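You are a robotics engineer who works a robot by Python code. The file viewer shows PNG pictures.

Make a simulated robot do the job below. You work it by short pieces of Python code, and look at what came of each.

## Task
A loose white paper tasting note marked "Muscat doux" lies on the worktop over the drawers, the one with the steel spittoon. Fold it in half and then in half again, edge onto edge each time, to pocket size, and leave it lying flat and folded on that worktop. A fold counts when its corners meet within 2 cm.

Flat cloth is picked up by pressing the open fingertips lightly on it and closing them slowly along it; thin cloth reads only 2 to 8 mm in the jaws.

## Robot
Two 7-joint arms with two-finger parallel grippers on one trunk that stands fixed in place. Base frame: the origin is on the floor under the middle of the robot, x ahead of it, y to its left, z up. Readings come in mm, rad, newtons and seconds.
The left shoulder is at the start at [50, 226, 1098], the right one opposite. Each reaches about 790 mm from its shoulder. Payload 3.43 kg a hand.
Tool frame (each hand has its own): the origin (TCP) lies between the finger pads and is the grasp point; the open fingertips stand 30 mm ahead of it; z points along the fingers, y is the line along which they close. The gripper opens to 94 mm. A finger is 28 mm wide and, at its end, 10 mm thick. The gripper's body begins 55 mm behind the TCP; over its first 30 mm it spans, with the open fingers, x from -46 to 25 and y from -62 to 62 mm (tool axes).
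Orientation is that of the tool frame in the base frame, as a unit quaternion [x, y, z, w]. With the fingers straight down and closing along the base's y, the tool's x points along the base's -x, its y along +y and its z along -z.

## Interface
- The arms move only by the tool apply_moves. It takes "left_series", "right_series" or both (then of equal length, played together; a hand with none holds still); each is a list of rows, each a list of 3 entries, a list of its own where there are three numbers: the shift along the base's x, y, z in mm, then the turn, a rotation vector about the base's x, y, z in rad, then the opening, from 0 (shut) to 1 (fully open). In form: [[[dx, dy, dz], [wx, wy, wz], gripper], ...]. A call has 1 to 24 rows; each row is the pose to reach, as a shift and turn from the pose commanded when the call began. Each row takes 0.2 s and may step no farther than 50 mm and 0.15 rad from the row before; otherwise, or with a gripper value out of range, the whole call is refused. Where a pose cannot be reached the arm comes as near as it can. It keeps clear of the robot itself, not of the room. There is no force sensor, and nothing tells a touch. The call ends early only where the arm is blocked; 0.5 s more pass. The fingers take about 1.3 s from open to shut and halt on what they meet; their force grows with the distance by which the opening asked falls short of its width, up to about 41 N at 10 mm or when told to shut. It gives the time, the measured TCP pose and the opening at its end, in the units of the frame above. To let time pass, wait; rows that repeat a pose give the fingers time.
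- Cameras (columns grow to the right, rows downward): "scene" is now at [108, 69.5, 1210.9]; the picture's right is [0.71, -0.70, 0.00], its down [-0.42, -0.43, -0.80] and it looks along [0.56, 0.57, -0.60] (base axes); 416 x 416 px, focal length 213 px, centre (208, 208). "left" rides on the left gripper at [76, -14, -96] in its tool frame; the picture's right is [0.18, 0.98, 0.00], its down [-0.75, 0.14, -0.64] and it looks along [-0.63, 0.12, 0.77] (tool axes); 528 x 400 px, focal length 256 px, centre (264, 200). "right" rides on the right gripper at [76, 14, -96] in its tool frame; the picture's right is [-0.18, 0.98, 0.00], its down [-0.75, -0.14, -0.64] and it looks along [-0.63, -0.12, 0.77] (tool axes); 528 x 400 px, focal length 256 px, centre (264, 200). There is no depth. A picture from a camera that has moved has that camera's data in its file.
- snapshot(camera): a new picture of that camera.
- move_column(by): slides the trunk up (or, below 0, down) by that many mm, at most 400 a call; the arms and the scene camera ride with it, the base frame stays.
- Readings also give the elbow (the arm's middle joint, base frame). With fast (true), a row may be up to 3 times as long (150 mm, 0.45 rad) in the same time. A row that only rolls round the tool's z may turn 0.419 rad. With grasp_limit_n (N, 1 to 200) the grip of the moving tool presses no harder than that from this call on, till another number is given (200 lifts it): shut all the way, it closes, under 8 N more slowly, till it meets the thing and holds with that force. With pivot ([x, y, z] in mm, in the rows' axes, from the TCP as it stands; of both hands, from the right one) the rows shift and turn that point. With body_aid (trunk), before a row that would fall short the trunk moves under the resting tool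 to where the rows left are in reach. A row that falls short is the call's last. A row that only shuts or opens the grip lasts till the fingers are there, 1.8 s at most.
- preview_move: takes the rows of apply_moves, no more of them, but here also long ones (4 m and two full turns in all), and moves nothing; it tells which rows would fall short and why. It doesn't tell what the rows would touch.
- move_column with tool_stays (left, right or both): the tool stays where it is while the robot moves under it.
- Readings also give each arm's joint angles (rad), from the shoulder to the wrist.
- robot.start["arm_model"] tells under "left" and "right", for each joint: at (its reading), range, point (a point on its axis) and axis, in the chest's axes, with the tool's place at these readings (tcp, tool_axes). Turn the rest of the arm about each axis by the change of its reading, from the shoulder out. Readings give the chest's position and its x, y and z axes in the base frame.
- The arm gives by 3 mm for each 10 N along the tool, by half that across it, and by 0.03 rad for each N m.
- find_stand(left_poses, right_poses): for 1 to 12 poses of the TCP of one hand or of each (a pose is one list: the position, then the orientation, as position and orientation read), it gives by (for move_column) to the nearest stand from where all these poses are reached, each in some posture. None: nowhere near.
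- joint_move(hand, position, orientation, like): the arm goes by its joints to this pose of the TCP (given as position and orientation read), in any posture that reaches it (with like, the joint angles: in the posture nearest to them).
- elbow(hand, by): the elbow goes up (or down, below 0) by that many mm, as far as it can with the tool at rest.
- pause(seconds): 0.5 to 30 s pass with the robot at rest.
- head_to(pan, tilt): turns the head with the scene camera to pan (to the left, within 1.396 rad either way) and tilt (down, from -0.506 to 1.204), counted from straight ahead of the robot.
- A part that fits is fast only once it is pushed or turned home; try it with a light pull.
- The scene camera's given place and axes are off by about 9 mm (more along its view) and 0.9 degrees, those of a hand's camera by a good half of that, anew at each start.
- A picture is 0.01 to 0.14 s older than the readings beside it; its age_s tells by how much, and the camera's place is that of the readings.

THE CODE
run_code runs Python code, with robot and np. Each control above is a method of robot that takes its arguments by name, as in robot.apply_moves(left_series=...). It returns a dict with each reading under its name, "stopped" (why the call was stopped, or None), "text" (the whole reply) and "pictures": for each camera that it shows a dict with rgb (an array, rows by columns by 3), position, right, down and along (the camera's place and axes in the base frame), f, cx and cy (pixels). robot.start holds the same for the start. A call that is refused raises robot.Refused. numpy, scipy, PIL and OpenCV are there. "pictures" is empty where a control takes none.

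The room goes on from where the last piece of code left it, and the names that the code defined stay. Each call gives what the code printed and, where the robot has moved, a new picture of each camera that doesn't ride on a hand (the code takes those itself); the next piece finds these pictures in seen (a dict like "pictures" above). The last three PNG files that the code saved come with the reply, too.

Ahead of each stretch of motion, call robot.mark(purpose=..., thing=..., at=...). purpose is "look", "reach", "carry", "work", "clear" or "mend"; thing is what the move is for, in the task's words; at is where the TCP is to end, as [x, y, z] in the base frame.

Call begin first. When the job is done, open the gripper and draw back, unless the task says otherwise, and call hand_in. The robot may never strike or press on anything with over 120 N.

Request:
begin()

```text
The code runs in /workdir/runs/start0.
clock: 0.0
left_position: [307.1, 364.5, 1176.7]
left_orientation: [-0.001, 1.0, 0.0, 0.0]
left_grip_width: 93.9
left_joint angles: [0.105, 2.164, 0.403, 1.826, 2.302, -1.84, 0.452]
left_elbow: [48.6, 474.0, 1275.8]
right_position: [405.0, 57.4, 1090.7]
right_orientation: [-0.001, 1.0, 0.0, 0.001]
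right_grip_width: 93.8
right_joint angles: [1.827, 0.019, -1.279, 1.361, 1.773, -1.906, 1.414]
right_elbow: [343.2, -210.6, 1179.2]
trunk travel left (down, up): [-125.0, 142.0]
chest position: [-0.6, 0.3, 1096.4]
chest axes: [[1.0, 0.0, 0.0], [0.0, 1.0, 0.0], [0.0, 0.0, 1.0]]
head pan, tilt: [0.796, 0.642]
at 0 s; pictures: scene
```

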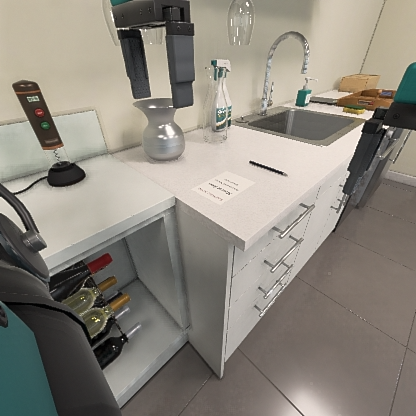

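```python
from PIL import Image
import json
print({k:(v if k not in('pictures',) else list(v)) for k,v in robot.start.items()})
P={}
for c in ['scene','left','right']:
    r=robot.snapshot(camera=c)
    p=r['pictures'][c]; P[c]=p
    print(c,{k:v for k,v in p.items() if k!='rgb'})
    im=Image.fromarray(p['rgb']); im=im.resize((im.width*2,im.height*2),Image.LANCZOS); im.save(f'{c}0.png')
```

```text
{'stopped': None, 'text': 'clock: 0.0\nleft_position: [307.1, 364.5, 1176.7]\nleft_orientation: [-0.001, 1.0, 0.0, 0.0]\nleft_grip_width: 93.9\nleft_joint angles: [0.105, 2.164, 0.403, 1.826, 2.302, -1.84, 0.452]\nleft_elbow: [48.6, 474.0, 1275.8]\nright_position: [405.0, 57.4, 1090.7]\nright_orientation: [-0.001, 1.0, 0.0, 0.001]\nright_grip_width: 93.8\nright_joint angles: [1.827, 0.019, -1.279, 1.361, 1.773, -1.906, 1.414]\nright_elbow: [343.2, -210.6, 1179.2]\ntrunk travel left (down, up): [-125.0, 142.0]\nchest position: [-0.6, 0.3, 1096.4]\nchest axes: [[1.0, 0.0, 0.0], [0.0, 1.0, 0.0], [0.0, 0.0, 1.0]]\nhead pan, tilt: [0.796, 0.642]', 'clock': 0.0, 'left_position': [307.1, 364.5, 1176.7], 'left_orientation': [-0.001, 1.0, 0.0, 0.0], 'left_grip_width': 93.9, 'left_joint angles': [0.105, 2.164, 0.403, 1.826, 2.302, -1.84, 0.452], 'left_elbow': [48.6, 474.0, 1275.8], 'right_position': [405.0, 57.4, 1090.7], 'right_orientation': [-0.001, 1.0, 0.0, 0.001], 'right_grip_width': 93.8, 'right_joint angles': [1.827, 0.019, -1.279, 1.361, 1.773, -1.906, 1.414], 'right_elbow': [343.2, -210.6, 1179.2], 'trunk travel left (down, up)': [-125.0, 142.0], 'chest position': [-0.6, 0.3, 1096.4], 'chest axes': [[1.0, 0.0, 0.0], [0.0, 1.0, 0.0], [0.0, 0.0, 1.0]], 'head pan, tilt': [0.796, 0.642], 'pictures': ['scene', 'right', 'left'], 'arm_model': {'left': {'at': [0.1042, 2.16368, 0.40335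, 1.82596, 2.30174, -1.8394, 0.45256], 'range': [[-1.15192, 2.96706], [-0.40143, 2.56563], [-2.56563, 2.56563], [0.03491, 2.51327], [-2.86234, 2.86234], [-2.00713, 2.00713], [-3.00197, 3.00197]], 'point': [[50.0, 161.2, 0.0], [50.0, 225.6, 0.0], [44.7, 301.2, 50.7], [50.0, 473.2, 177.2], [134.8, 448.5, 215.1], [308.2, 364.2, 268.2], [308.2, 364.2, 213.2]], 'axis': [[0.0, -1.0, 0.0], [0.9946, 0.0, 0.1041], [0.0582, -0.8293, -0.5558], [0.4697, 0.514, -0.7178], [-0.8671, 0.4215, -0.2656], [-0.4372, -0.8994, -0.0001], [-0.0002, 0.0, 1.0]], 'slides': [False, False, False, False, False, False, False], 'tcp': [308.2, 364.2, 78.2], 'tool_axes': [[-1.0, -0.0001, -0.0002], [-0.0001, 1.0, 0.0], [0.0002, 0.0, -1.0]]}, 'right': {'at': [1.82753, 0.0192, -1.27968, 1.36048, 1.77308, -1.90573, 1.41302], 'range': [[-1.15192, 2.96706], [-0.40143, 2.56563], [-2.56563, 2.56563], [0.03491, 2.51327], [-2.86234, 2.86234], [-2.00713, 2.00713], [-3.00197, 3.00197]], 'point': [[50.0, -161.2, 0.0], [50.0, -225.6, 0.0], [138.1, -227.4, 23.1], [342.7, -212.3, 82.8], [375.8, -128.9, 117.5], [405.3, 57.5, 183.3], [405.3, 57.5, 128.3]], 'axis': [[0.0, -1.0, 0.0], [0.2539, 0.0, -0.9672], [0.967, -0.0192, 0.2539], [-0.2486, -0.287, 0.9251], [0.148, 0.9326, 0.3291], [0.9877, -0.1566, -0.0003], [-0.0002, 0.0004, -1.0]], 'slides': [False, False, False, False, False, False, False], 'tcp': [405.3, 57.6, -6.7], 'tool_axes': [[-1.0, -0.0005, 0.0002], [-0.0005, 1.0, 0.0004], [-0.0002, 0.0004, -1.0]]}}}
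scene {'position': array([ 108. ,   69.5, 1210.9]), 'right': array([ 0.715 , -0.6991,  0.    ]), 'down': array([-0.4191, -0.4286, -0.8004]), 'along': array([ 0.5596,  0.5723, -0.5994]), 'f': 213.1, 'cx': 208.0, 'cy': 208.0, 'age_s': 0.042}
left {'position': array([ 232.6,  349.6, 1271.3]), 'right': array([-1.837e-01,  9.830e-01, -9.000e-04]), 'down': array([0.7539, 0.1414, 0.6416]), 'along': array([ 0.6308,  0.1172, -0.7671]), 'f': 255.8, 'cx': 264.0, 'cy': 200.0, 'age_s': 0.033}
right {'position': array([ 328. ,   71.4, 1186.9]), 'right': array([ 0.1833,  0.9831, -0.001 ]), 'down': array([ 0.7544, -0.1399,  0.6414]), 'along': array([ 0.6303, -0.1183, -0.7673]), 'f': 255.8, 'cx': 264.0, 'cy': 200.0, 'age_s': 0.026}
at 0 s; pictures: scene0.png, left0.png, right0.png
```

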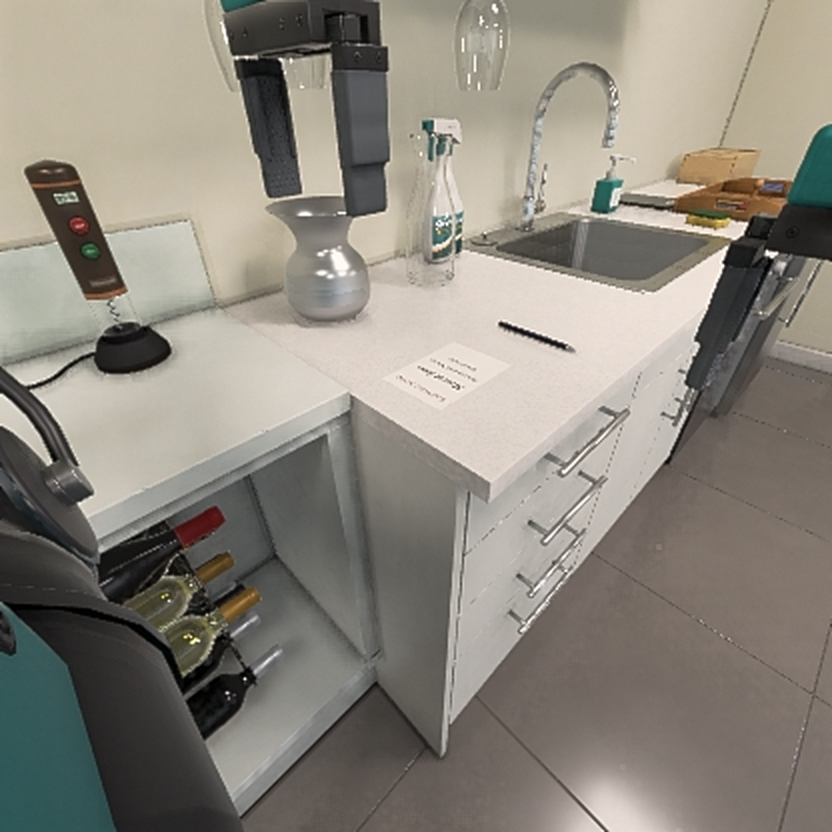

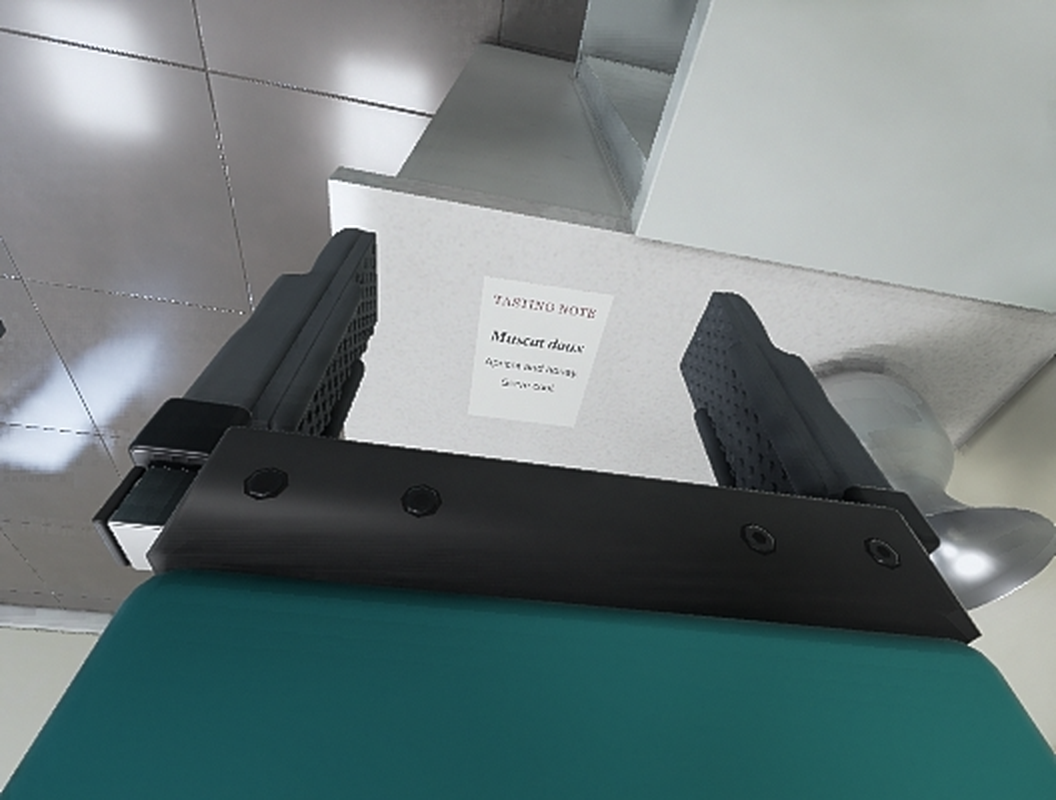

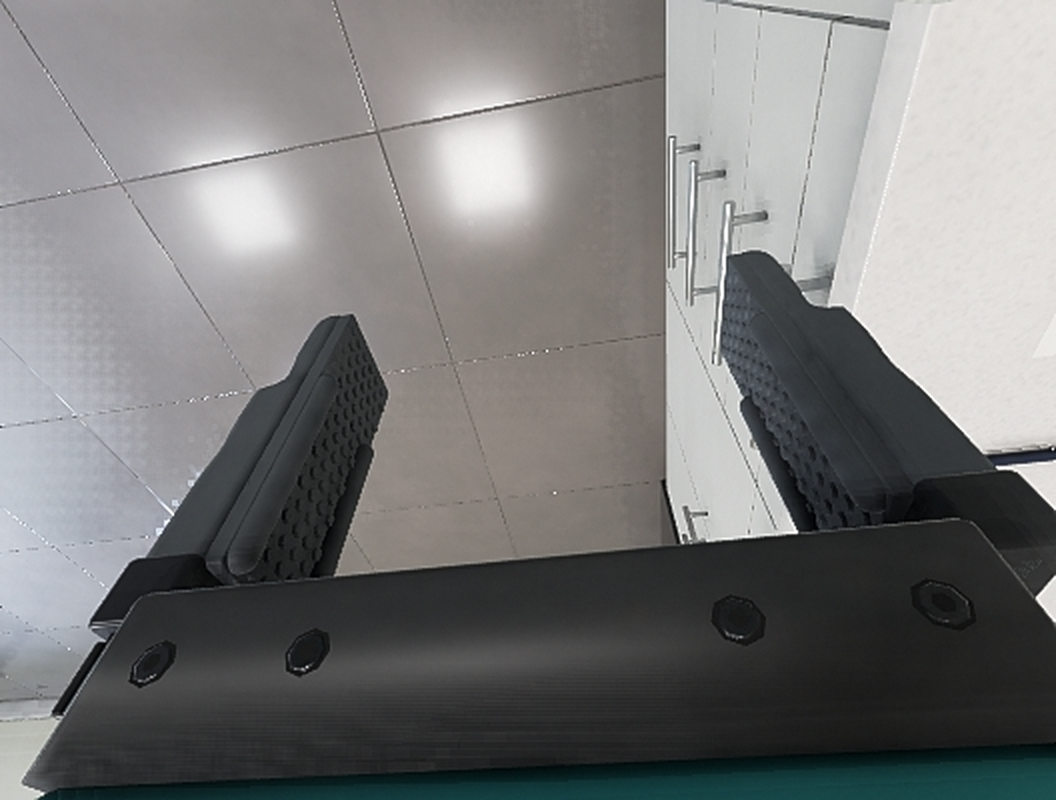

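```python
def ray(p,u,v):
    d=np.array(p['along'])+np.array(p['right'])*(u-p['cx'])/p['f']+np.array(p['down'])*(v-p['cy'])/p['f']
    return np.array(p['position'],float),d/np.linalg.norm(d)
def tri(*obs):
    A=np.zeros((3,3));b=np.zeros(3);R=[]
    for p,u,v in obs:
        o,d=ray(p,u,v);M=np.eye(3)-np.outer(d,d);A+=M;b+=M@o;R.append((o,M))
    x=np.linalg.solve(A,b)
    return x,[round(float(np.linalg.norm(M@(x-o))),1) for o,M in R]
def onz(p,u,v,z):
    o,d=ray(p,u,v);return o+d*(z-o[2])/d[2]
def proj(p,X):
    d=np.array(X,float)-p['position'];z=d@p['along']
    return np.array([p['cx']+p['f']*(d@p['right'])/z,p['cy']+p['f']*(d@p['down'])/z])
def crop(p,box,s,name,contrast=None):
    a=p['rgb'][box[1]:box[3],box[0]:box[2]].astype(float)
    if contrast: a=np.clip((a-contrast[0])/(contrast[1]-contrast[0])*255,0,255)
    im=Image.fromarray(a.astype(np.uint8)); im=im.resize((im.width*s,im.height*s),Image.BICUBIC); im.save(name)
crop(P['scene'],(170,145,300,260),8,'a.png',(150,255))
crop(P['left'],(150,70,330,230),6,'b.png',(150,255))
```

```text
at 0 s; pictures: a.png, b.png
```

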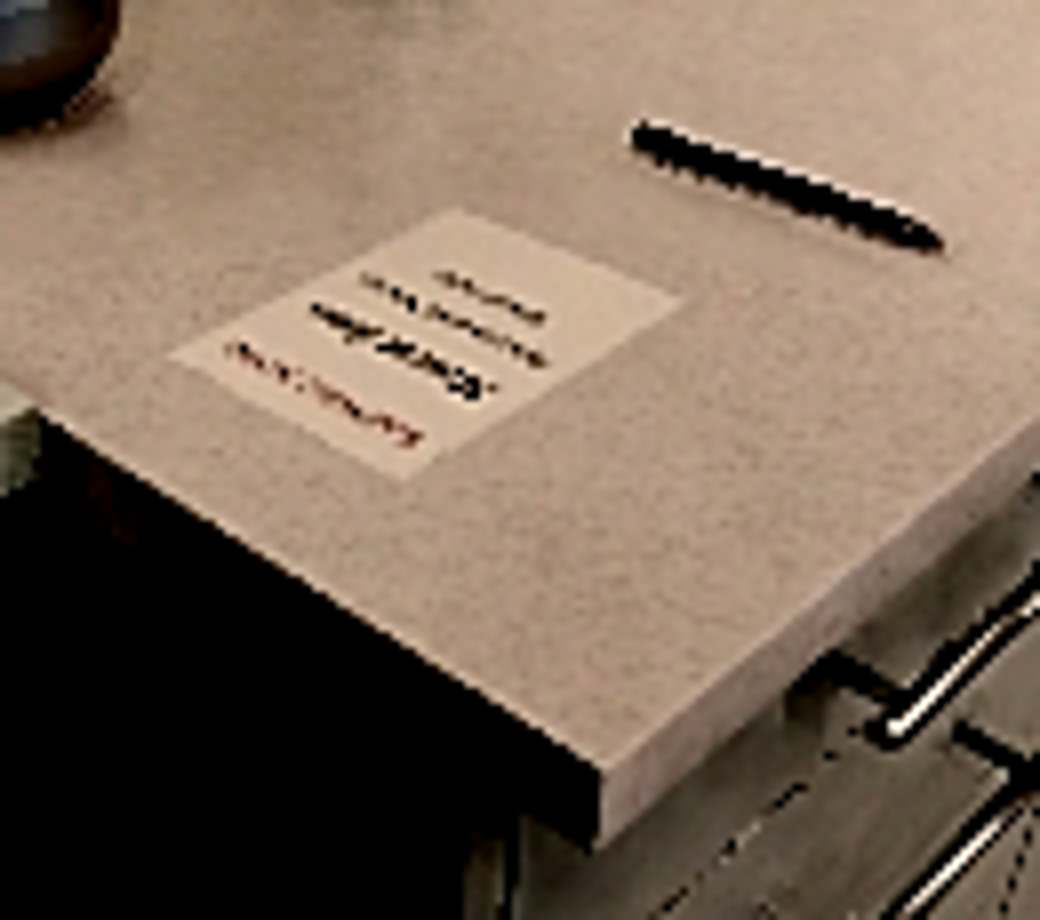

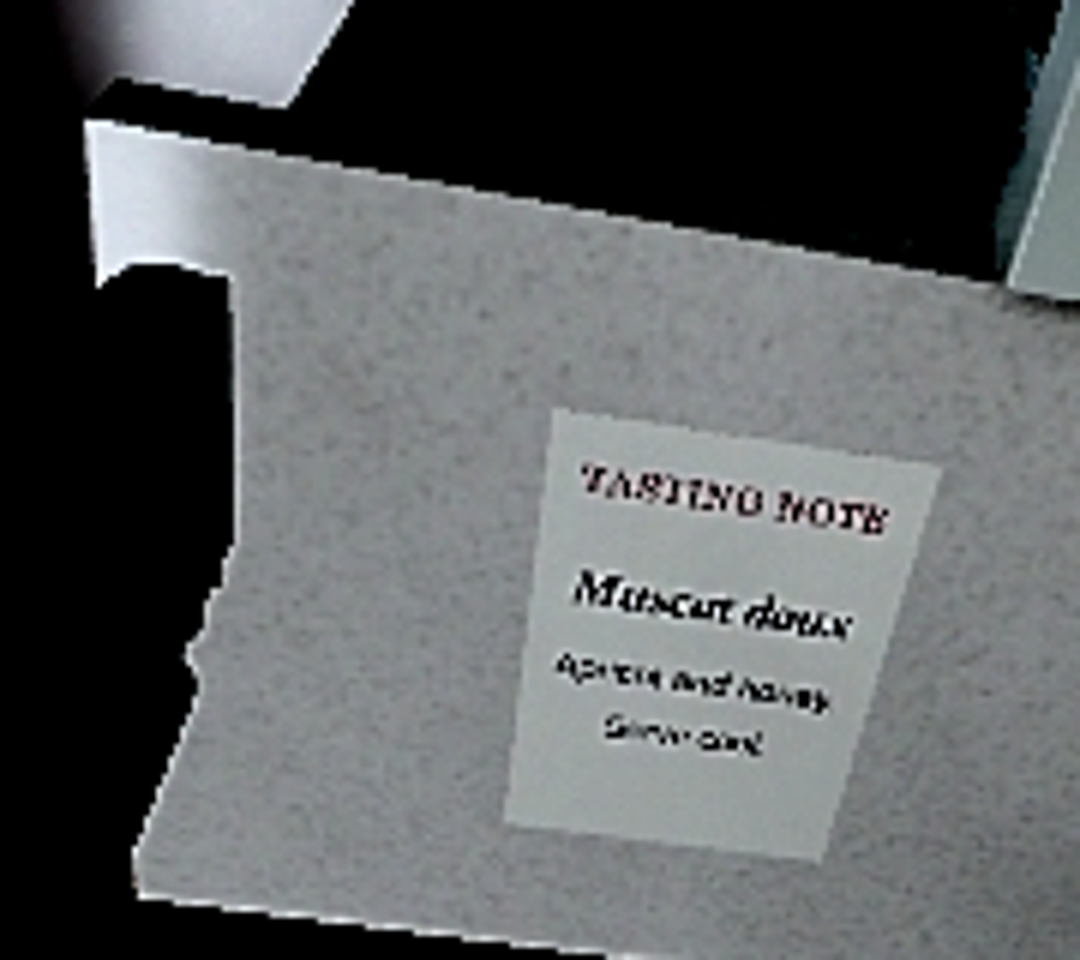

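```python
S=lambda x,y:(P['scene'],170+x/8,145+y/8)
L=lambda x,y:(P['left'],150+x/6,70+y/6)
pairs={'A':(S(405,482),L(553,407)),'B':(S(167,356),L(942,467)),'C':(S(455,207),L(820,863)),'D':(S(686,299),L(504,822)),'corner':(S(603,772),L(84,120))}
for k,(a,b) in pairs.items():
    print(k,tri(a,b))
for z in (850,860,870,880,900):
  print(z)
  for k,(a,b) in pairs.items():
    print('  ',k,onz(*a,z).round(),onz(*b,z).round())
```

```text
A (array([419.14228   , 347.78972058, 905.61328925]), [3.0, 3.0])
B (array([415.44753223, 452.00188633, 906.5224721 ]), [1.6, 1.6])
C (array([560.98928688, 453.64936969, 908.38967096]), [3.1, 3.1])
D (array([564.3763256 , 350.30940446, 908.00441056]), [4.6, 4.6])
corner (array([368.42107718, 232.4099993 , 902.8447764 ]), [2.2, 2.2])
850
   A [480. 398. 850.] [444. 349. 850.]
   B [475. 523. 850.] [442. 469. 850.]
   C [654. 529. 850.] [610. 472. 850.]
   D [660. 405. 850.] [611. 353. 850.]
   corner [416. 260. 850.] [386. 217. 850.]
860
   A [470. 389. 860.] [439. 349. 860.]
   B [465. 510. 860.] [437. 466. 860.]
   C [639. 516. 860.] [601. 469. 860.]
   D [645. 395. 860.] [602. 353. 860.]
   corner [408. 254. 860.] [382. 220. 860.]
870
   A [459. 380. 870.] [434. 349. 870.]
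   B [454. 498. 870.] [432. 463. 870.]
   C [624. 503. 870.] [592. 466. 870.]
   D [630. 386. 870.] [593. 353. 870.]
   corner [399. 249. 870.] [378. 223. 870.]
880
   A [449. 371. 880.] [429. 349. 880.]
   B [444. 485. 880.] [427. 460. 880.]
   C [609. 490. 880.] [583. 463. 880.]
   D [615. 377. 880.] [584. 353. 880.]
   corner [390. 244. 880.] [375. 227. 880.]
900
   A [429. 353. 900.] [419. 349. 900.]
   B [424. 460. 900.] [417. 454. 900.]
   C [578. 465. 900.] [565. 457. 900.]
   D [584. 358. 900.] [566. 352. 900.]
   corner [373. 233. 900.] [367. 233. 900.]
at 0 s; pictures: none, as the robot has not moved
```

```python
from scipy.spatial.transform import Rotation as Rot, Slerp
Z=900
print('front edge scene',[onz(*S(*q),Z).round() for q in [(603,772),(800,605),(1035,418)]])
print('front edge right',[onz(P['right'],u/2,v/2,Z).round() for u,v in [(932,10),(893,160),(856,305)]])
print('side edge left',[onz(*L(*q),Z).round() for q in [(84,120),(540,203),(1000,288)]])
print('pen',[onz(*S(*q),Z+5).round() for q in [(632,132),(943,247)]])
print('spittoon base',onz(P['scene'],164,152,Z).round())
def Rm(x,z):
    x=np.array(x,float);z=np.array(z,float);z/=np.linalg.norm(z);x=x-z*(x@z);x/=np.linalg.norm(x)
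    return Rot.from_matrix(np.c_[x,np.cross(z,x),z])
DOWN=Rm([-1,0,0],[0,0,-1]); RH0=Rm([-1,0,0],[0,1,0])
cur={'left':(np.array(robot.start['left_position']),Rot.from_quat(robot.start['left_orientation'])),'right':(np.array(robot.start['right_position']),Rot.from_quat(robot.start['right_orientation']))}
def row(h,p,R,g):
    return [list(map(float,np.array(p)-cur[h][0])),list(map(float,(R*cur[h][1].inv()).as_rotvec())),float(g)]
Ry=lambda a:Rot.from_rotvec([0,a,0])
rows=[row('right',[402,150,900],RH0,.3),row('right',[402,200,900],RH0,.3)]
for th in np.linspace(0,np.pi,7):
    rows.append(row('right',[464-62*np.cos(th),220,911+68*np.sin(th)],Ry(th)*RH0,0))
r=robot.preview_move(right_series=rows);print(r['text'])
```

```text
front edge scene [array([373., 233., 900.]), array([465., 235., 900.]), array([601., 233., 900.])]
front edge right [array([374., 246., 900.]), array([437., 246., 900.]), array([525., 245., 900.])]
side edge left [array([367., 233., 900.]), array([367., 339., 900.]), array([367., 454., 900.])]
pen [array([676., 452., 905.]), array([677., 309., 905.])]
spittoon base [525. 732. 900.]
right hand would fall short: row 9 (row 9: joint 2 at its end (1 is at the shoulder); short by 32.0 mm and 5.411 rad; another posture of the arm reaches the last pose; with body_aid the robot looks for a place from which the rows are in reach)
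at 0 s; pictures: scene
```

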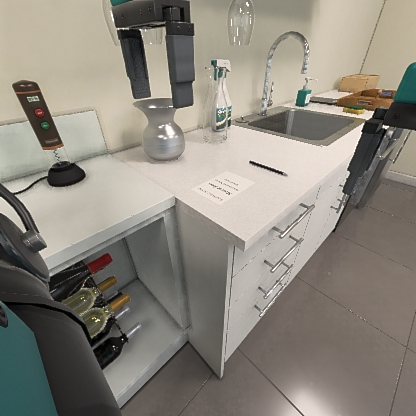

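```python
from scipy.optimize import least_squares
AM=robot.start['arm_model']
chest=np.array(robot.start['chest position'])
def fk(h,q,ch=None):
    m=AM[h];ch=chest if ch is None else ch
    R=np.eye(3);t=np.zeros(3);pts=[]
    for i in range(7):
        a=np.array(m['axis'][i]);a=a/np.linalg.norm(a);p=np.array(m['point'][i])
        pts.append(R@p+t+ch)
        Ri=Rot.from_rotvec(a*(q[i]-m['at'][i])).as_matrix()
        t=R@(p-Ri@p)+t;R=R@Ri
    return R@np.array(m['tcp'])+t+ch,Rot.from_matrix(R@np.array(m['tool_axes']).T),pts
def ik(h,p,R,q0,ch=None,w=0.5):
    rg=np.array(AM[h]['range']);q0=np.clip(q0,rg[:,0]+1e-3,rg[:,1]-1e-3)
    def f(q):
        a,b,_=fk(h,q,ch);return np.r_[a-p,300*(b*R.inv()).as_rotvec(),w*(q-q0)]
    s=least_squares(f,q0,bounds=(rg[:,0],rg[:,1]))
    return s.x,np.linalg.norm(s.fun[:6])
np.set_printoptions(precision=2,suppress=True,linewidth=160)
q=np.array(robot.start['right_joint angles'])
p0,R0=cur['right'];sl=Slerp([0,1],Rot.concatenate([R0,RH0]))
for s in np.linspace(0,1,8):
    q,e=ik('right',p0+(np.array([402,170,905])-p0)*s,sl(s),q);print(q,round(e,1),fk('right',q)[2][3])
for th in np.linspace(0,np.pi,7):
    q,e=ik('right',np.array([464-62*np.cos(th),220,911+68*np.sin(th)]),Ry(th)*RH0,q);print('roll',q,round(e,1),fk('right',q)[2][3])
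```

```text
[ 1.83  0.02 -1.28  1.36  1.77 -1.91  1.41] 0.0 [ 341.97 -212.24 1179.71]
[ 1.71  0.11 -1.23  1.5   1.72 -1.71  1.45] 0.0 [ 349.8  -238.6  1144.21]
[ 1.57  0.18 -1.2   1.63  1.64 -1.49  1.46] 0.0 [ 351.54 -262.51 1102.16]
[ 1.41  0.25 -1.18  1.73  1.55 -1.27  1.43] 0.0 [ 345.66 -282.14 1055.09]
[ 1.23  0.29 -1.16  1.79  1.47 -1.05  1.36] 0.0 [ 331.34 -295.3  1005.2 ]
[ 1.04  0.31 -1.14  1.79  1.45 -0.82  1.21] 0.0 [ 308.79 -299.24  955.13]
[ 0.84  0.27 -1.09  1.72  1.57 -0.65  0.9 ] 0.0 [ 276.51 -288.32  903.64]
[ 0.58  0.14 -0.93  1.57  1.79 -0.66  0.41] 0.0 [ 226.77 -250.46  850.2 ]
roll [ 0.63  0.   -0.97  1.45  1.74 -0.61  0.43] 0.0 [ 238.69 -209.55  858.44]
roll [ 0.75  0.03 -1.02  1.49  1.76 -0.56  1.06] 0.0 [ 263.5  -217.09  880.07]
roll [ 0.86  0.03 -1.04  1.43  1.86 -0.55  1.58] 0.0 [ 286.1  -217.06  905.06]
roll [ 0.94  0.   -1.04  1.3   2.01 -0.59  1.99] 0.0 [ 300.81 -209.4   925.39]
roll [ 0.99 -0.04 -1.04  1.11  2.17 -0.66  2.35] 0.0 [ 308.25 -195.76  938.82]
roll [ 1.01 -0.1  -1.05  0.91  2.31 -0.74  2.69] 0.0 [ 309.94 -178.91  945.83]
roll [ 1.04 -0.13 -1.17  0.74  2.55 -0.78  3.  ] 0.0 [ 311.41 -167.56  952.44]
at 0 s; pictures: none, as the robot has not moved
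```

```python
def ik_fix(h,p,R,q0,j,val,ch=None):
    rg=np.array(AM[h]['range']);q0=np.clip(q0,rg[:,0]+1e-3,rg[:,1]-1e-3)
    def f(q):
        a,b,_=fk(h,q,ch);return np.r_[a-p,300*(b*R.inv()).as_rotvec(),100*(q[j]-val)]
    s=least_squares(f,q0,bounds=(rg[:,0],rg[:,1]))
    return s.x,np.linalg.norm(s.fun[:6])
for dz in (0,-100):
  ch=chest+[0,0,dz]
  for xe in (526,505):
    print('dz',dz,'xe',xe)
    for v in (-1.5,-1.2,-0.9,-0.6,-0.3):
        q,e=ik_fix('right',np.array([xe,220,911]),Ry(np.pi)*RH0,np.array([1.04,-0.13,-1.17,0.74,2.55,-0.78,2.9]),2,v,ch);print('  ',q,round(e,1),fk('right',q,ch)[2][3])
```

```text
dz 0 xe 526
   [ 1.13 -0.1  -1.4   0.76  2.86 -0.72  2.9 ] 3.9 [ 323.14 -176.88  972.18]
   [ 1.05 -0.13 -1.2   0.74  2.6  -0.77  2.98] 0.0 [ 313.16 -168.86  955.15]
   [ 0.99 -0.22 -0.93  0.62  2.31 -0.9   3.  ] 10.1 [ 300.77 -143.28  945.43]
   [ 0.96 -0.32 -0.62  0.51  1.99 -1.02  3.  ] 16.0 [ 292.23 -118.22  947.16]
   [ 0.95 -0.4  -0.3   0.47  1.67 -1.1   3.  ] 17.8 [ 285.69 -101.28  949.8 ]
dz 0 xe 505
   [ 1.11 -0.03 -1.42  0.93  2.86 -0.63  2.91] 3.1 [ 322.48 -196.1   964.94]
   [ 1.02 -0.07 -1.23  0.89  2.59 -0.69  3.  ] 3.3 [ 309.88 -186.18  943.67]
   [ 0.94 -0.17 -0.98  0.76  2.34 -0.83  3.  ] 18.5 [ 294.99 -157.42  929.71]
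   [ 0.9  -0.3  -0.64  0.61  1.99 -1.    3.  ] 27.8 [ 283.09 -123.11  930.12]
   [ 0.87 -0.4  -0.31  0.55  1.66 -1.11  3.  ] 30.4 [ 274.39 -100.96  933.23]
dz -100 xe 526
   [ 1.26 -0.04 -1.37  0.92  2.86 -0.64  3.  ] 21.6 [ 339.13 -193.08  908.51]
   [ 1.25 -0.05 -1.35  0.9   2.86 -0.66  3.  ] 21.8 [ 338.1  -190.04  906.33]
   [ 1.32 -0.4  -0.91  0.19  2.44 -1.1   3.  ] 45.1 [317.48 -92.06 940.83]
   [ 1.28 -0.4  -0.65  0.22  2.16 -1.12  3.  ] 46.6 [317.16 -95.56 931.78]
   [ 1.24 -0.4  -0.42  0.25  1.93 -1.16  3.  ] 50.3 [316.95 -99.2  924.11]
dz -100 xe 505
   [ 1.24  0.01 -1.39  1.07  2.86 -0.54  3.  ] 23.8 [ 338.31 -209.74  901.55]
   [ 1.23  0.01 -1.37  1.05  2.86 -0.56  3.  ] 24.0 [ 337.24 -207.33  898.77]
   [ 1.18 -0.03 -1.28  0.99  2.78 -0.62  3.  ] 33.8 [ 331.85 -196.83  886.33]
   [ 1.24 -0.4  -0.65  0.28  2.16 -1.11  3.  ] 61.8 [314.32 -95.44 921.16]
   [ 1.19 -0.4  -0.44  0.32  1.94 -1.15  3.  ] 64.9 [312.38 -98.75 909.62]
at 0 s; pictures: none, as the robot has not moved
```

```python
rows=[row('right',[526,150,900],RH0,.3),row('right',[526,200,900],RH0,.3)]
for th in np.linspace(0,np.pi*0.999,7):
    rows.append(row('right',[464+62*np.cos(th),220,911+64*np.sin(th)],Ry(-th)*RH0,0))
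r=robot.preview_move(right_series=rows);print(r['text'])
q=np.array(robot.start['right_joint angles'])
for s in np.linspace(0,1,8):
    q,e=ik('right',p0+(np.array([526,170,905])-p0)*s,sl(s),q)
print(q,e)
for th in np.linspace(0,np.pi,7):
    q,e=ik('right',np.array([464+62*np.cos(th),220,911+64*np.sin(th)]),Ry(-th)*RH0,q);print('roll',q,round(e,1),fk('right',q)[2][3])
crop(P['left'],(320,130,440,260),7,'a.png',(0,140))
crop(P['left'],(110,100,230,230),7,'b.png',(0,140))
crop(P['scene'],(110,20,210,120),8,'c.png',(0,180))
```

```text
every row is in reach
[ 0.83 -0.09 -0.72  0.92  1.98 -0.95  0.08] 0.0018961069727734606
roll [ 0.9  -0.23 -0.72  0.74  1.98 -0.92  0.02] 0.0 [ 287.19 -141.97  925.46]
roll [ 0.88 -0.2  -0.73  0.91  1.89 -0.88 -0.35] 0.0 [ 286.93 -151.81  920.66]
roll [ 0.84 -0.16 -0.75  1.11  1.79 -0.83 -0.7 ] 0.0 [ 281.08 -164.12  908.55]
roll [ 0.78 -0.12 -0.78  1.29  1.69 -0.79 -1.07] 0.0 [ 270.23 -176.06  892.65]
roll [ 0.7  -0.08 -0.83  1.42  1.61 -0.74 -1.52] 0.0 [ 254.99 -186.29  875.23]
roll [ 0.62 -0.06 -0.86  1.48  1.58 -0.71 -2.06] 0.0 [ 236.81 -192.64  858.66]
roll [ 0.55 -0.06 -0.85  1.45  1.61 -0.72 -2.7 ] 0.0 [ 218.9  -191.37  845.75]
at 0 s; pictures: scene, a.png, b.png, c.png
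```

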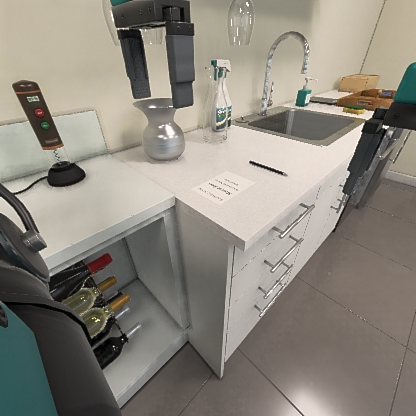

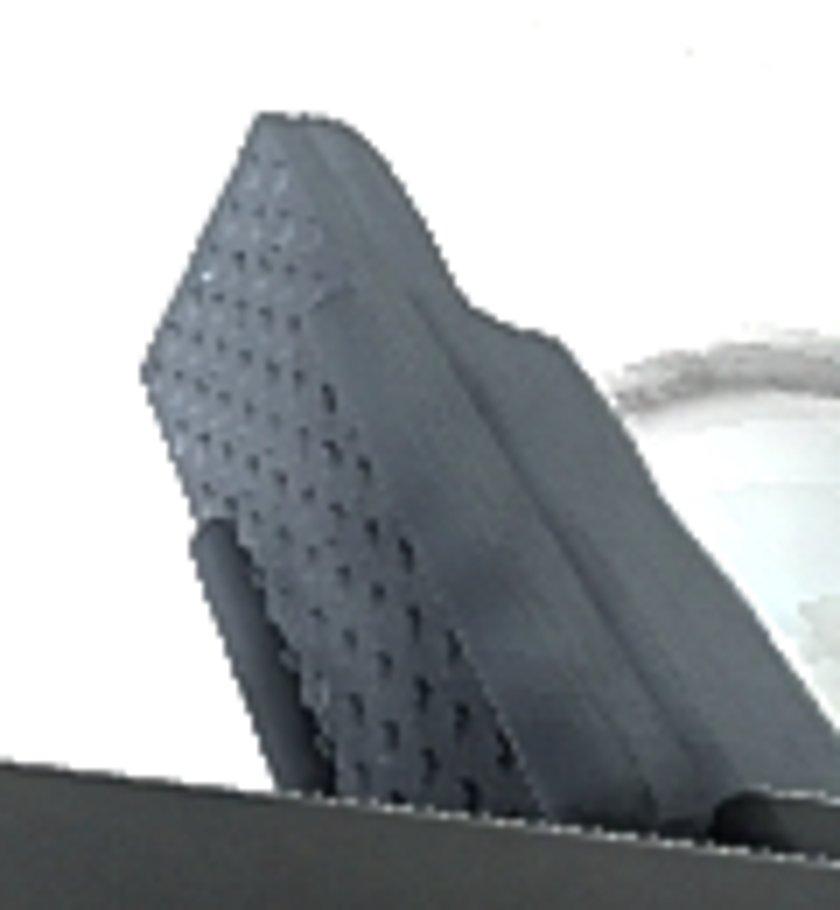

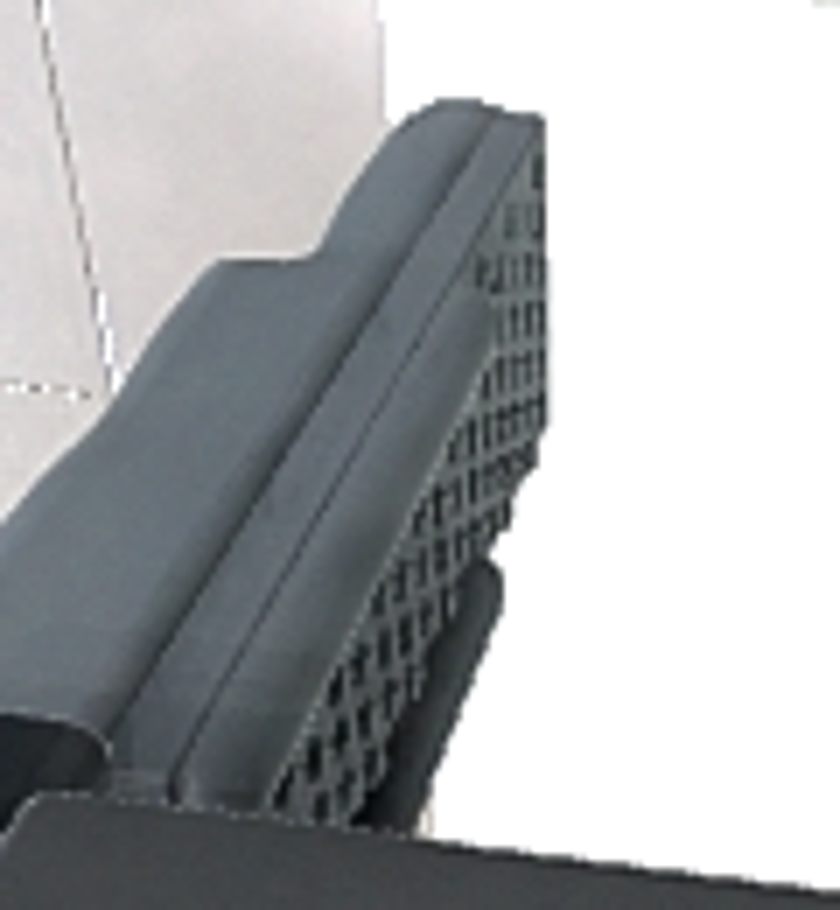

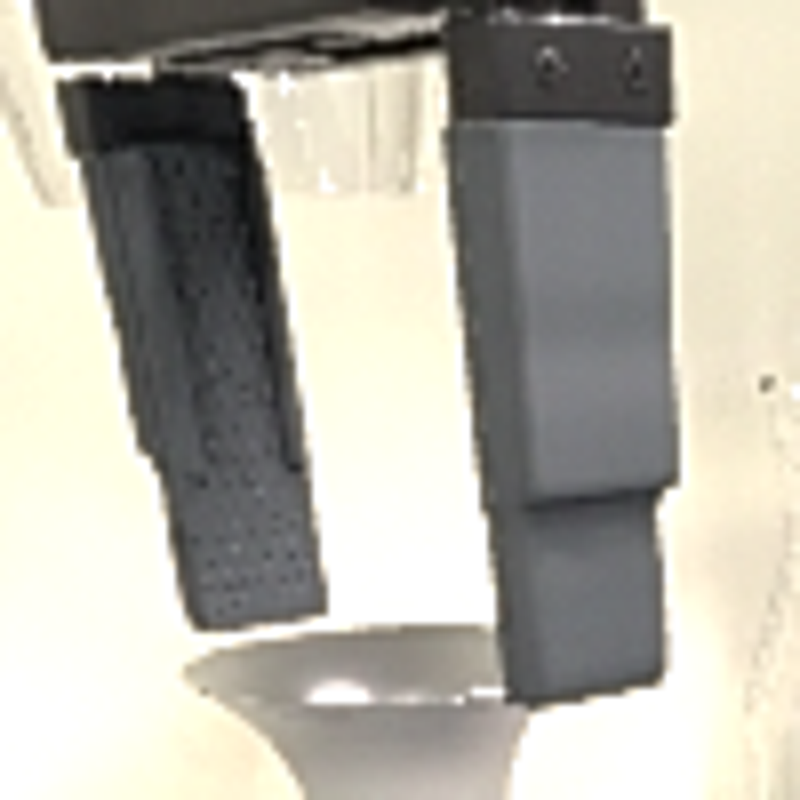

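```python
def tool_hit(p,h,u,v,axis,val,pose=None):
    pos,R=pose or cur[h]
    o,d=ray(p,u,v);o=R.inv().apply(o-pos);d=R.inv().apply(d)
    return o+d*(val-o[axis])/d[axis]
for nm,(x,y) in {'tip near':(258,115),'tip far':(140,372),'ridge near':(315,305),'ridge far':(200,520)}.items():
    print(nm,tool_hit(P['left'],'left',320+x/7,130+y/7,1,47),tool_hit(P['left'],'left',320+x/7,130+y/7,2,30))
for nm,(x,y) in {'tip near':(545,115),'tip far':(549,425),'ridge near':(492,300),'ridge far':(497,560)}.items():
    print(nm,tool_hit(P['left'],'left',110+x/7,100+y/7,1,-47),tool_hit(P['left'],'left',110+x/7,100+y/7,2,30))
print(tri((P['left'],320+258/7,130+115/7),(P['scene'],110+197/8,20+630/8)),tri((P['left'],320+140/7,130+372/7),(P['scene'],110+328/8,20+612/8)))
print(tool_hit(P['scene'],'left',110+197/8,20+630/8,1,47),tool_hit(P['scene'],'left',110+328/8,20+612/8,1,47))
print('step',tool_hit(P['left'],'left',320+555/7,130+338/7,0,13),tool_hit(P['left'],'left',320+470/7,130+305/7,0,11),tool_hit(P['left'],'left',320+340/7,130+120/7,0,11))
```

```text
tip near [17.86 47.   30.93] [18.28 46.54 30.  ]
tip far [-7.11 47.   30.74] [-6.62 46.63 30.  ]
ridge near [13.84 47.   10.52] [ 2.59 58.44 30.  ]
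ridge far [-6.74 47.   10.78] [-21.57  58.26  30.  ]
tip near [ 10.93 -47.    46.94] [ 18.54 -43.14  30.  ]
tip far [-19.04 -47.    47.74] [ -7.38 -42.98  30.  ]
ridge near [  3.54 -47.    29.17] [  3.06 -47.22  30.  ]
ridge far [-20.53 -47.    28.47] [-21.71 -47.4   30.  ]
(array([ 285.37,  410.83, 1148.71]), [2.5, 2.5]) (array([ 312.12,  410.42, 1148.39]), [0.4, 0.4])
[24.09 47.   28.4 ] [-5.33 47.   28.6 ]
step [13.   66.8  12.81] [11.   63.69 19.17] [11.   62.74 48.03]
at 0 s; pictures: none, as the robot has not moved
```

```python
cur={'left':(np.array([307.1,364.5,1176.7]),DOWN),'right':(np.array([405.0,57.4,1090.7]),DOWN)}
grip={'left':1.0,'right':1.0}
last={}
def seg(a,b,n,ease=True):
    (p0,R0,g0),(p1,R1,g1)=a,b
    sl=Slerp([0,1],Rot.concatenate([R0,R1]));out=[]
    for i in range(1,n+1):
        s=i/n
        if ease: s=0.5*s+0.5*(0.5-0.5*np.cos(np.pi*s))
        out.append((np.array(p0,float)+(np.array(p1,float)-p0)*s,sl(min(s,1)),g0+(g1-g0)*s))
    return out
def now(h): return (cur[h][0].copy(),cur[h][1],grip[h])
def to(h,p=None,R=None,g=None,n=5,frm=None,ease=True):
    a=frm or now(h)
    return seg(a,(a[0] if p is None else np.array(p,float),a[1] if R is None else R,a[2] if g is None else g),n,ease)
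def report(r):
    last.update(r)
    for h in('left','right'):
        m=np.array(r[h+'_position']);e=(Rot.from_quat(r[h+'_orientation'])*cur[h][1].inv()).as_rotvec()
        print(h,m,'err',m-cur[h][0],'rot',(e*1000).round(),'grip',r[h+'_grip_width'],'q',r[h+'_joint angles'])
    print('t',r['clock'],'stopped',r['stopped'],'chest',r.get('chest position'))
def play(left=None,right=None,preview=False,**kw):
    ser={h:s for h,s in(('left',left),('right',right)) if s}
    n=max(len(s) for s in ser.values())
    for h in ser: ser[h]=list(ser[h])+[ser[h][-1]]*(n-len(ser[h]))
    args={h+'_series':[row(h,*x) for x in s] for h,s in ser.items()}
    if preview: print(robot.preview_move(**args)['text']);return
    r=robot.apply_moves(**args,**kw)
    for h,s in ser.items(): cur[h]=(np.array(s[-1][0],float),s[-1][1]);grip[h]=s[-1][2]
    report(r)
    if r['stopped']: print(r['text'])
    return r
shots=[]
def snap(c,name=None,s=2):
    r=robot.snapshot(camera=c);p=dict(r['pictures'][c]);p['cam']=c
    if c!='scene':
        src=r if c+'_position' in r else last
        p['tp']=np.array(src[c+'_position']);p['tR']=Rot.from_quat(src[c+'_orientation']);p['g']=src[c+'_grip_width']
    shots.append(p);P[c]=p
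    im=Image.fromarray(p['rgb']);im.resize((im.width*s,im.height*s),Image.LANCZOS).save(name or c+'.png')
    return p
P0=dict(P)
for h in('left','right'):
    P0[h]['tp']=np.array(robot.start[h+'_position']);P0[h]['tR']=Rot.from_quat(robot.start[h+'_orientation']);P0[h]['g']=93.9
Ls=to('left',[410,412,1000],DOWN,0.47,n=14);Rs=to('right',[526,150,908],RH0,0.4,n=14)
play(Ls,Rs,preview=True)
robot.mark(purpose='reach',thing='tasting note',at=[410,412,1000])
play(Ls,Rs)
L1=snap('left');R1=snap('right')
```

```text
every row is in reach
left [411.2 412.3 999.6] err [ 1.2  0.3 -0.4] rot [2. 0. 2.] grip 44.2 q [-0.401, 2.101, 0.33, 1.735, 2.035, -1.384, 0.314]
right [527.1 149.8 909.1] err [ 1.1 -0.2  1.1] rot [-0.  3.  6.] grip 37.9 q [0.831, -0.019, -0.764, 0.988, 2.039, -0.946, 0.105]
t 3.8 stopped None chest [0.1, -0.2, 1096.0]
at 4 s; pictures: scene, left.png, right.png
```

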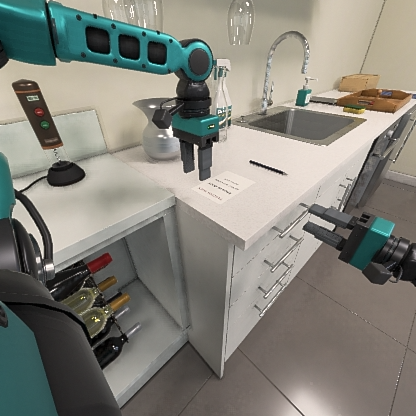

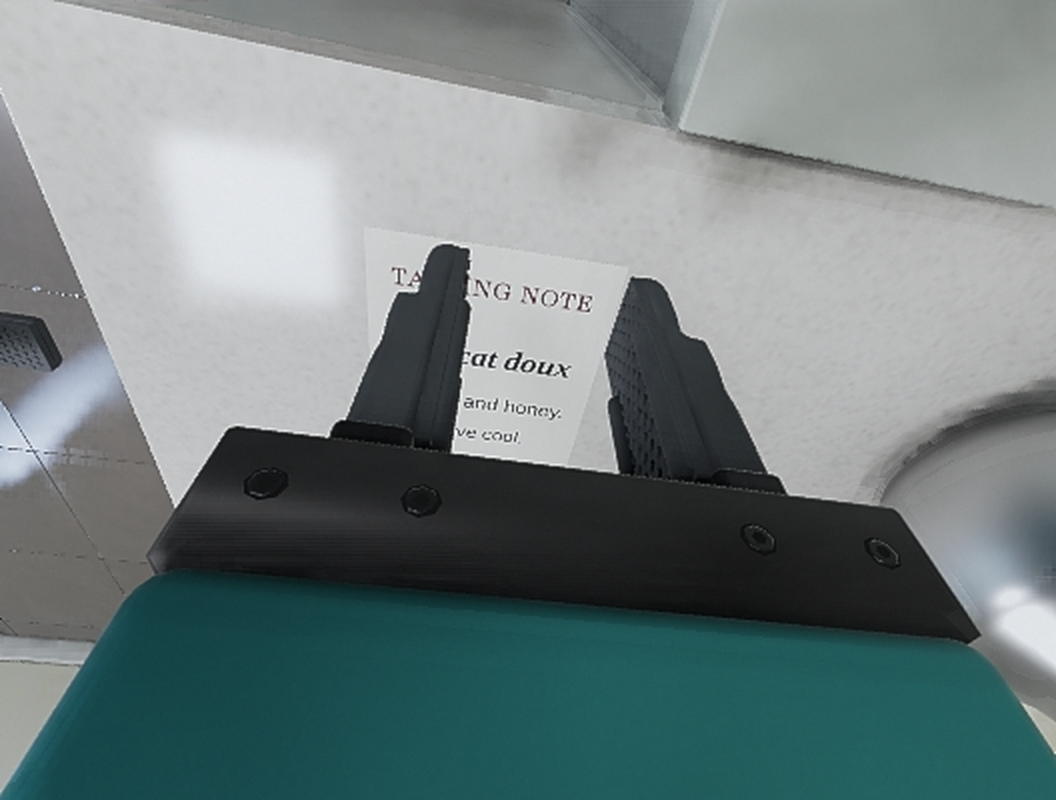

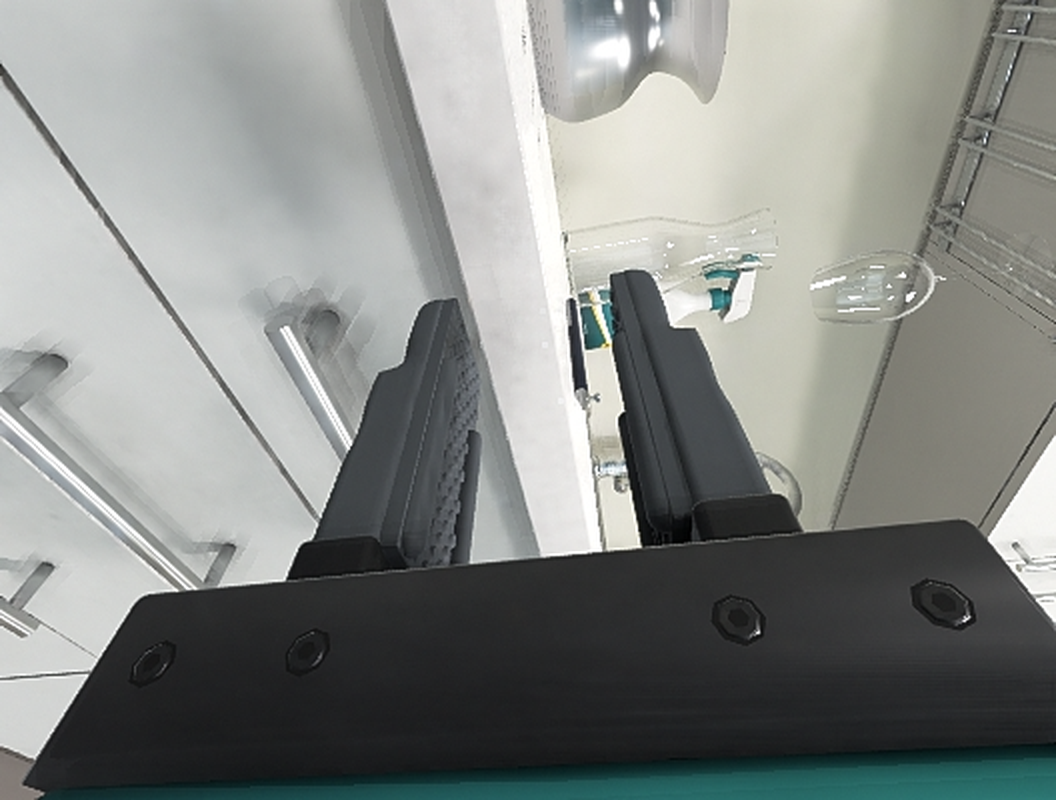

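```python
S1=dict(seen['scene']);S1['cam']='scene'
crop(L1,(170,100,340,240),6,'a.png',(20,235))
crop(R1,(190,0,340,290),4,'b.png',(20,255))
crop(S1,(160,140,380,280),5,'c.png',(20,255))
print({k:v for k,v in L1.items() if k!='rgb'});print({k:v for k,v in R1.items() if k!='rgb'});print({k:v for k,v in S1.items() if k!='rgb'})
```

```text
{'position': array([ 334. ,  398.9, 1096.2]), 'right': array([-0.18,  0.98,  0.  ]), 'down': array([0.75, 0.14, 0.64]), 'along': array([ 0.63,  0.12, -0.77]), 'f': 255.8, 'cx': 264.0, 'cy': 200.0, 'age_s': 0.048, 'cam': 'left', 'tp': array([411.2, 412.3, 999.6]), 'tR': Rotation.from_matrix(array([[-1., -0., -0.],
                            [-0.,  1.,  0.],
                            [-0.,  0., -1.]])), 'g': 44.2}
{'position': array([451.7,  53. , 923.9]), 'right': array([0.19, 0.  , 0.98]), 'down': array([ 0.76, -0.64, -0.14]), 'along': array([ 0.63,  0.77, -0.12]), 'f': 255.8, 'cx': 264.0, 'cy': 200.0, 'age_s': 0.041, 'cam': 'right', 'tp': array([527.1, 149.8, 909.1]), 'tR': Rotation.from_matrix(array([[-1.  ,  0.  , -0.01],
                            [-0.01,  0.  ,  1.  ],
                            [ 0.  ,  1.  ,  0.  ]])), 'g': 37.9}
{'position': array([ 108. ,   69.6, 1209.5]), 'right': array([ 0.71, -0.7 ,  0.  ]), 'down': array([-0.42, -0.43, -0.8 ]), 'along': array([ 0.56,  0.57, -0.6 ]), 'f': 213.1, 'cx': 208.0, 'cy': 208.0, 'age_s': 0.023, 'cam': 'scene'}
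at 4 s; pictures: a.png, b.png, c.png
```

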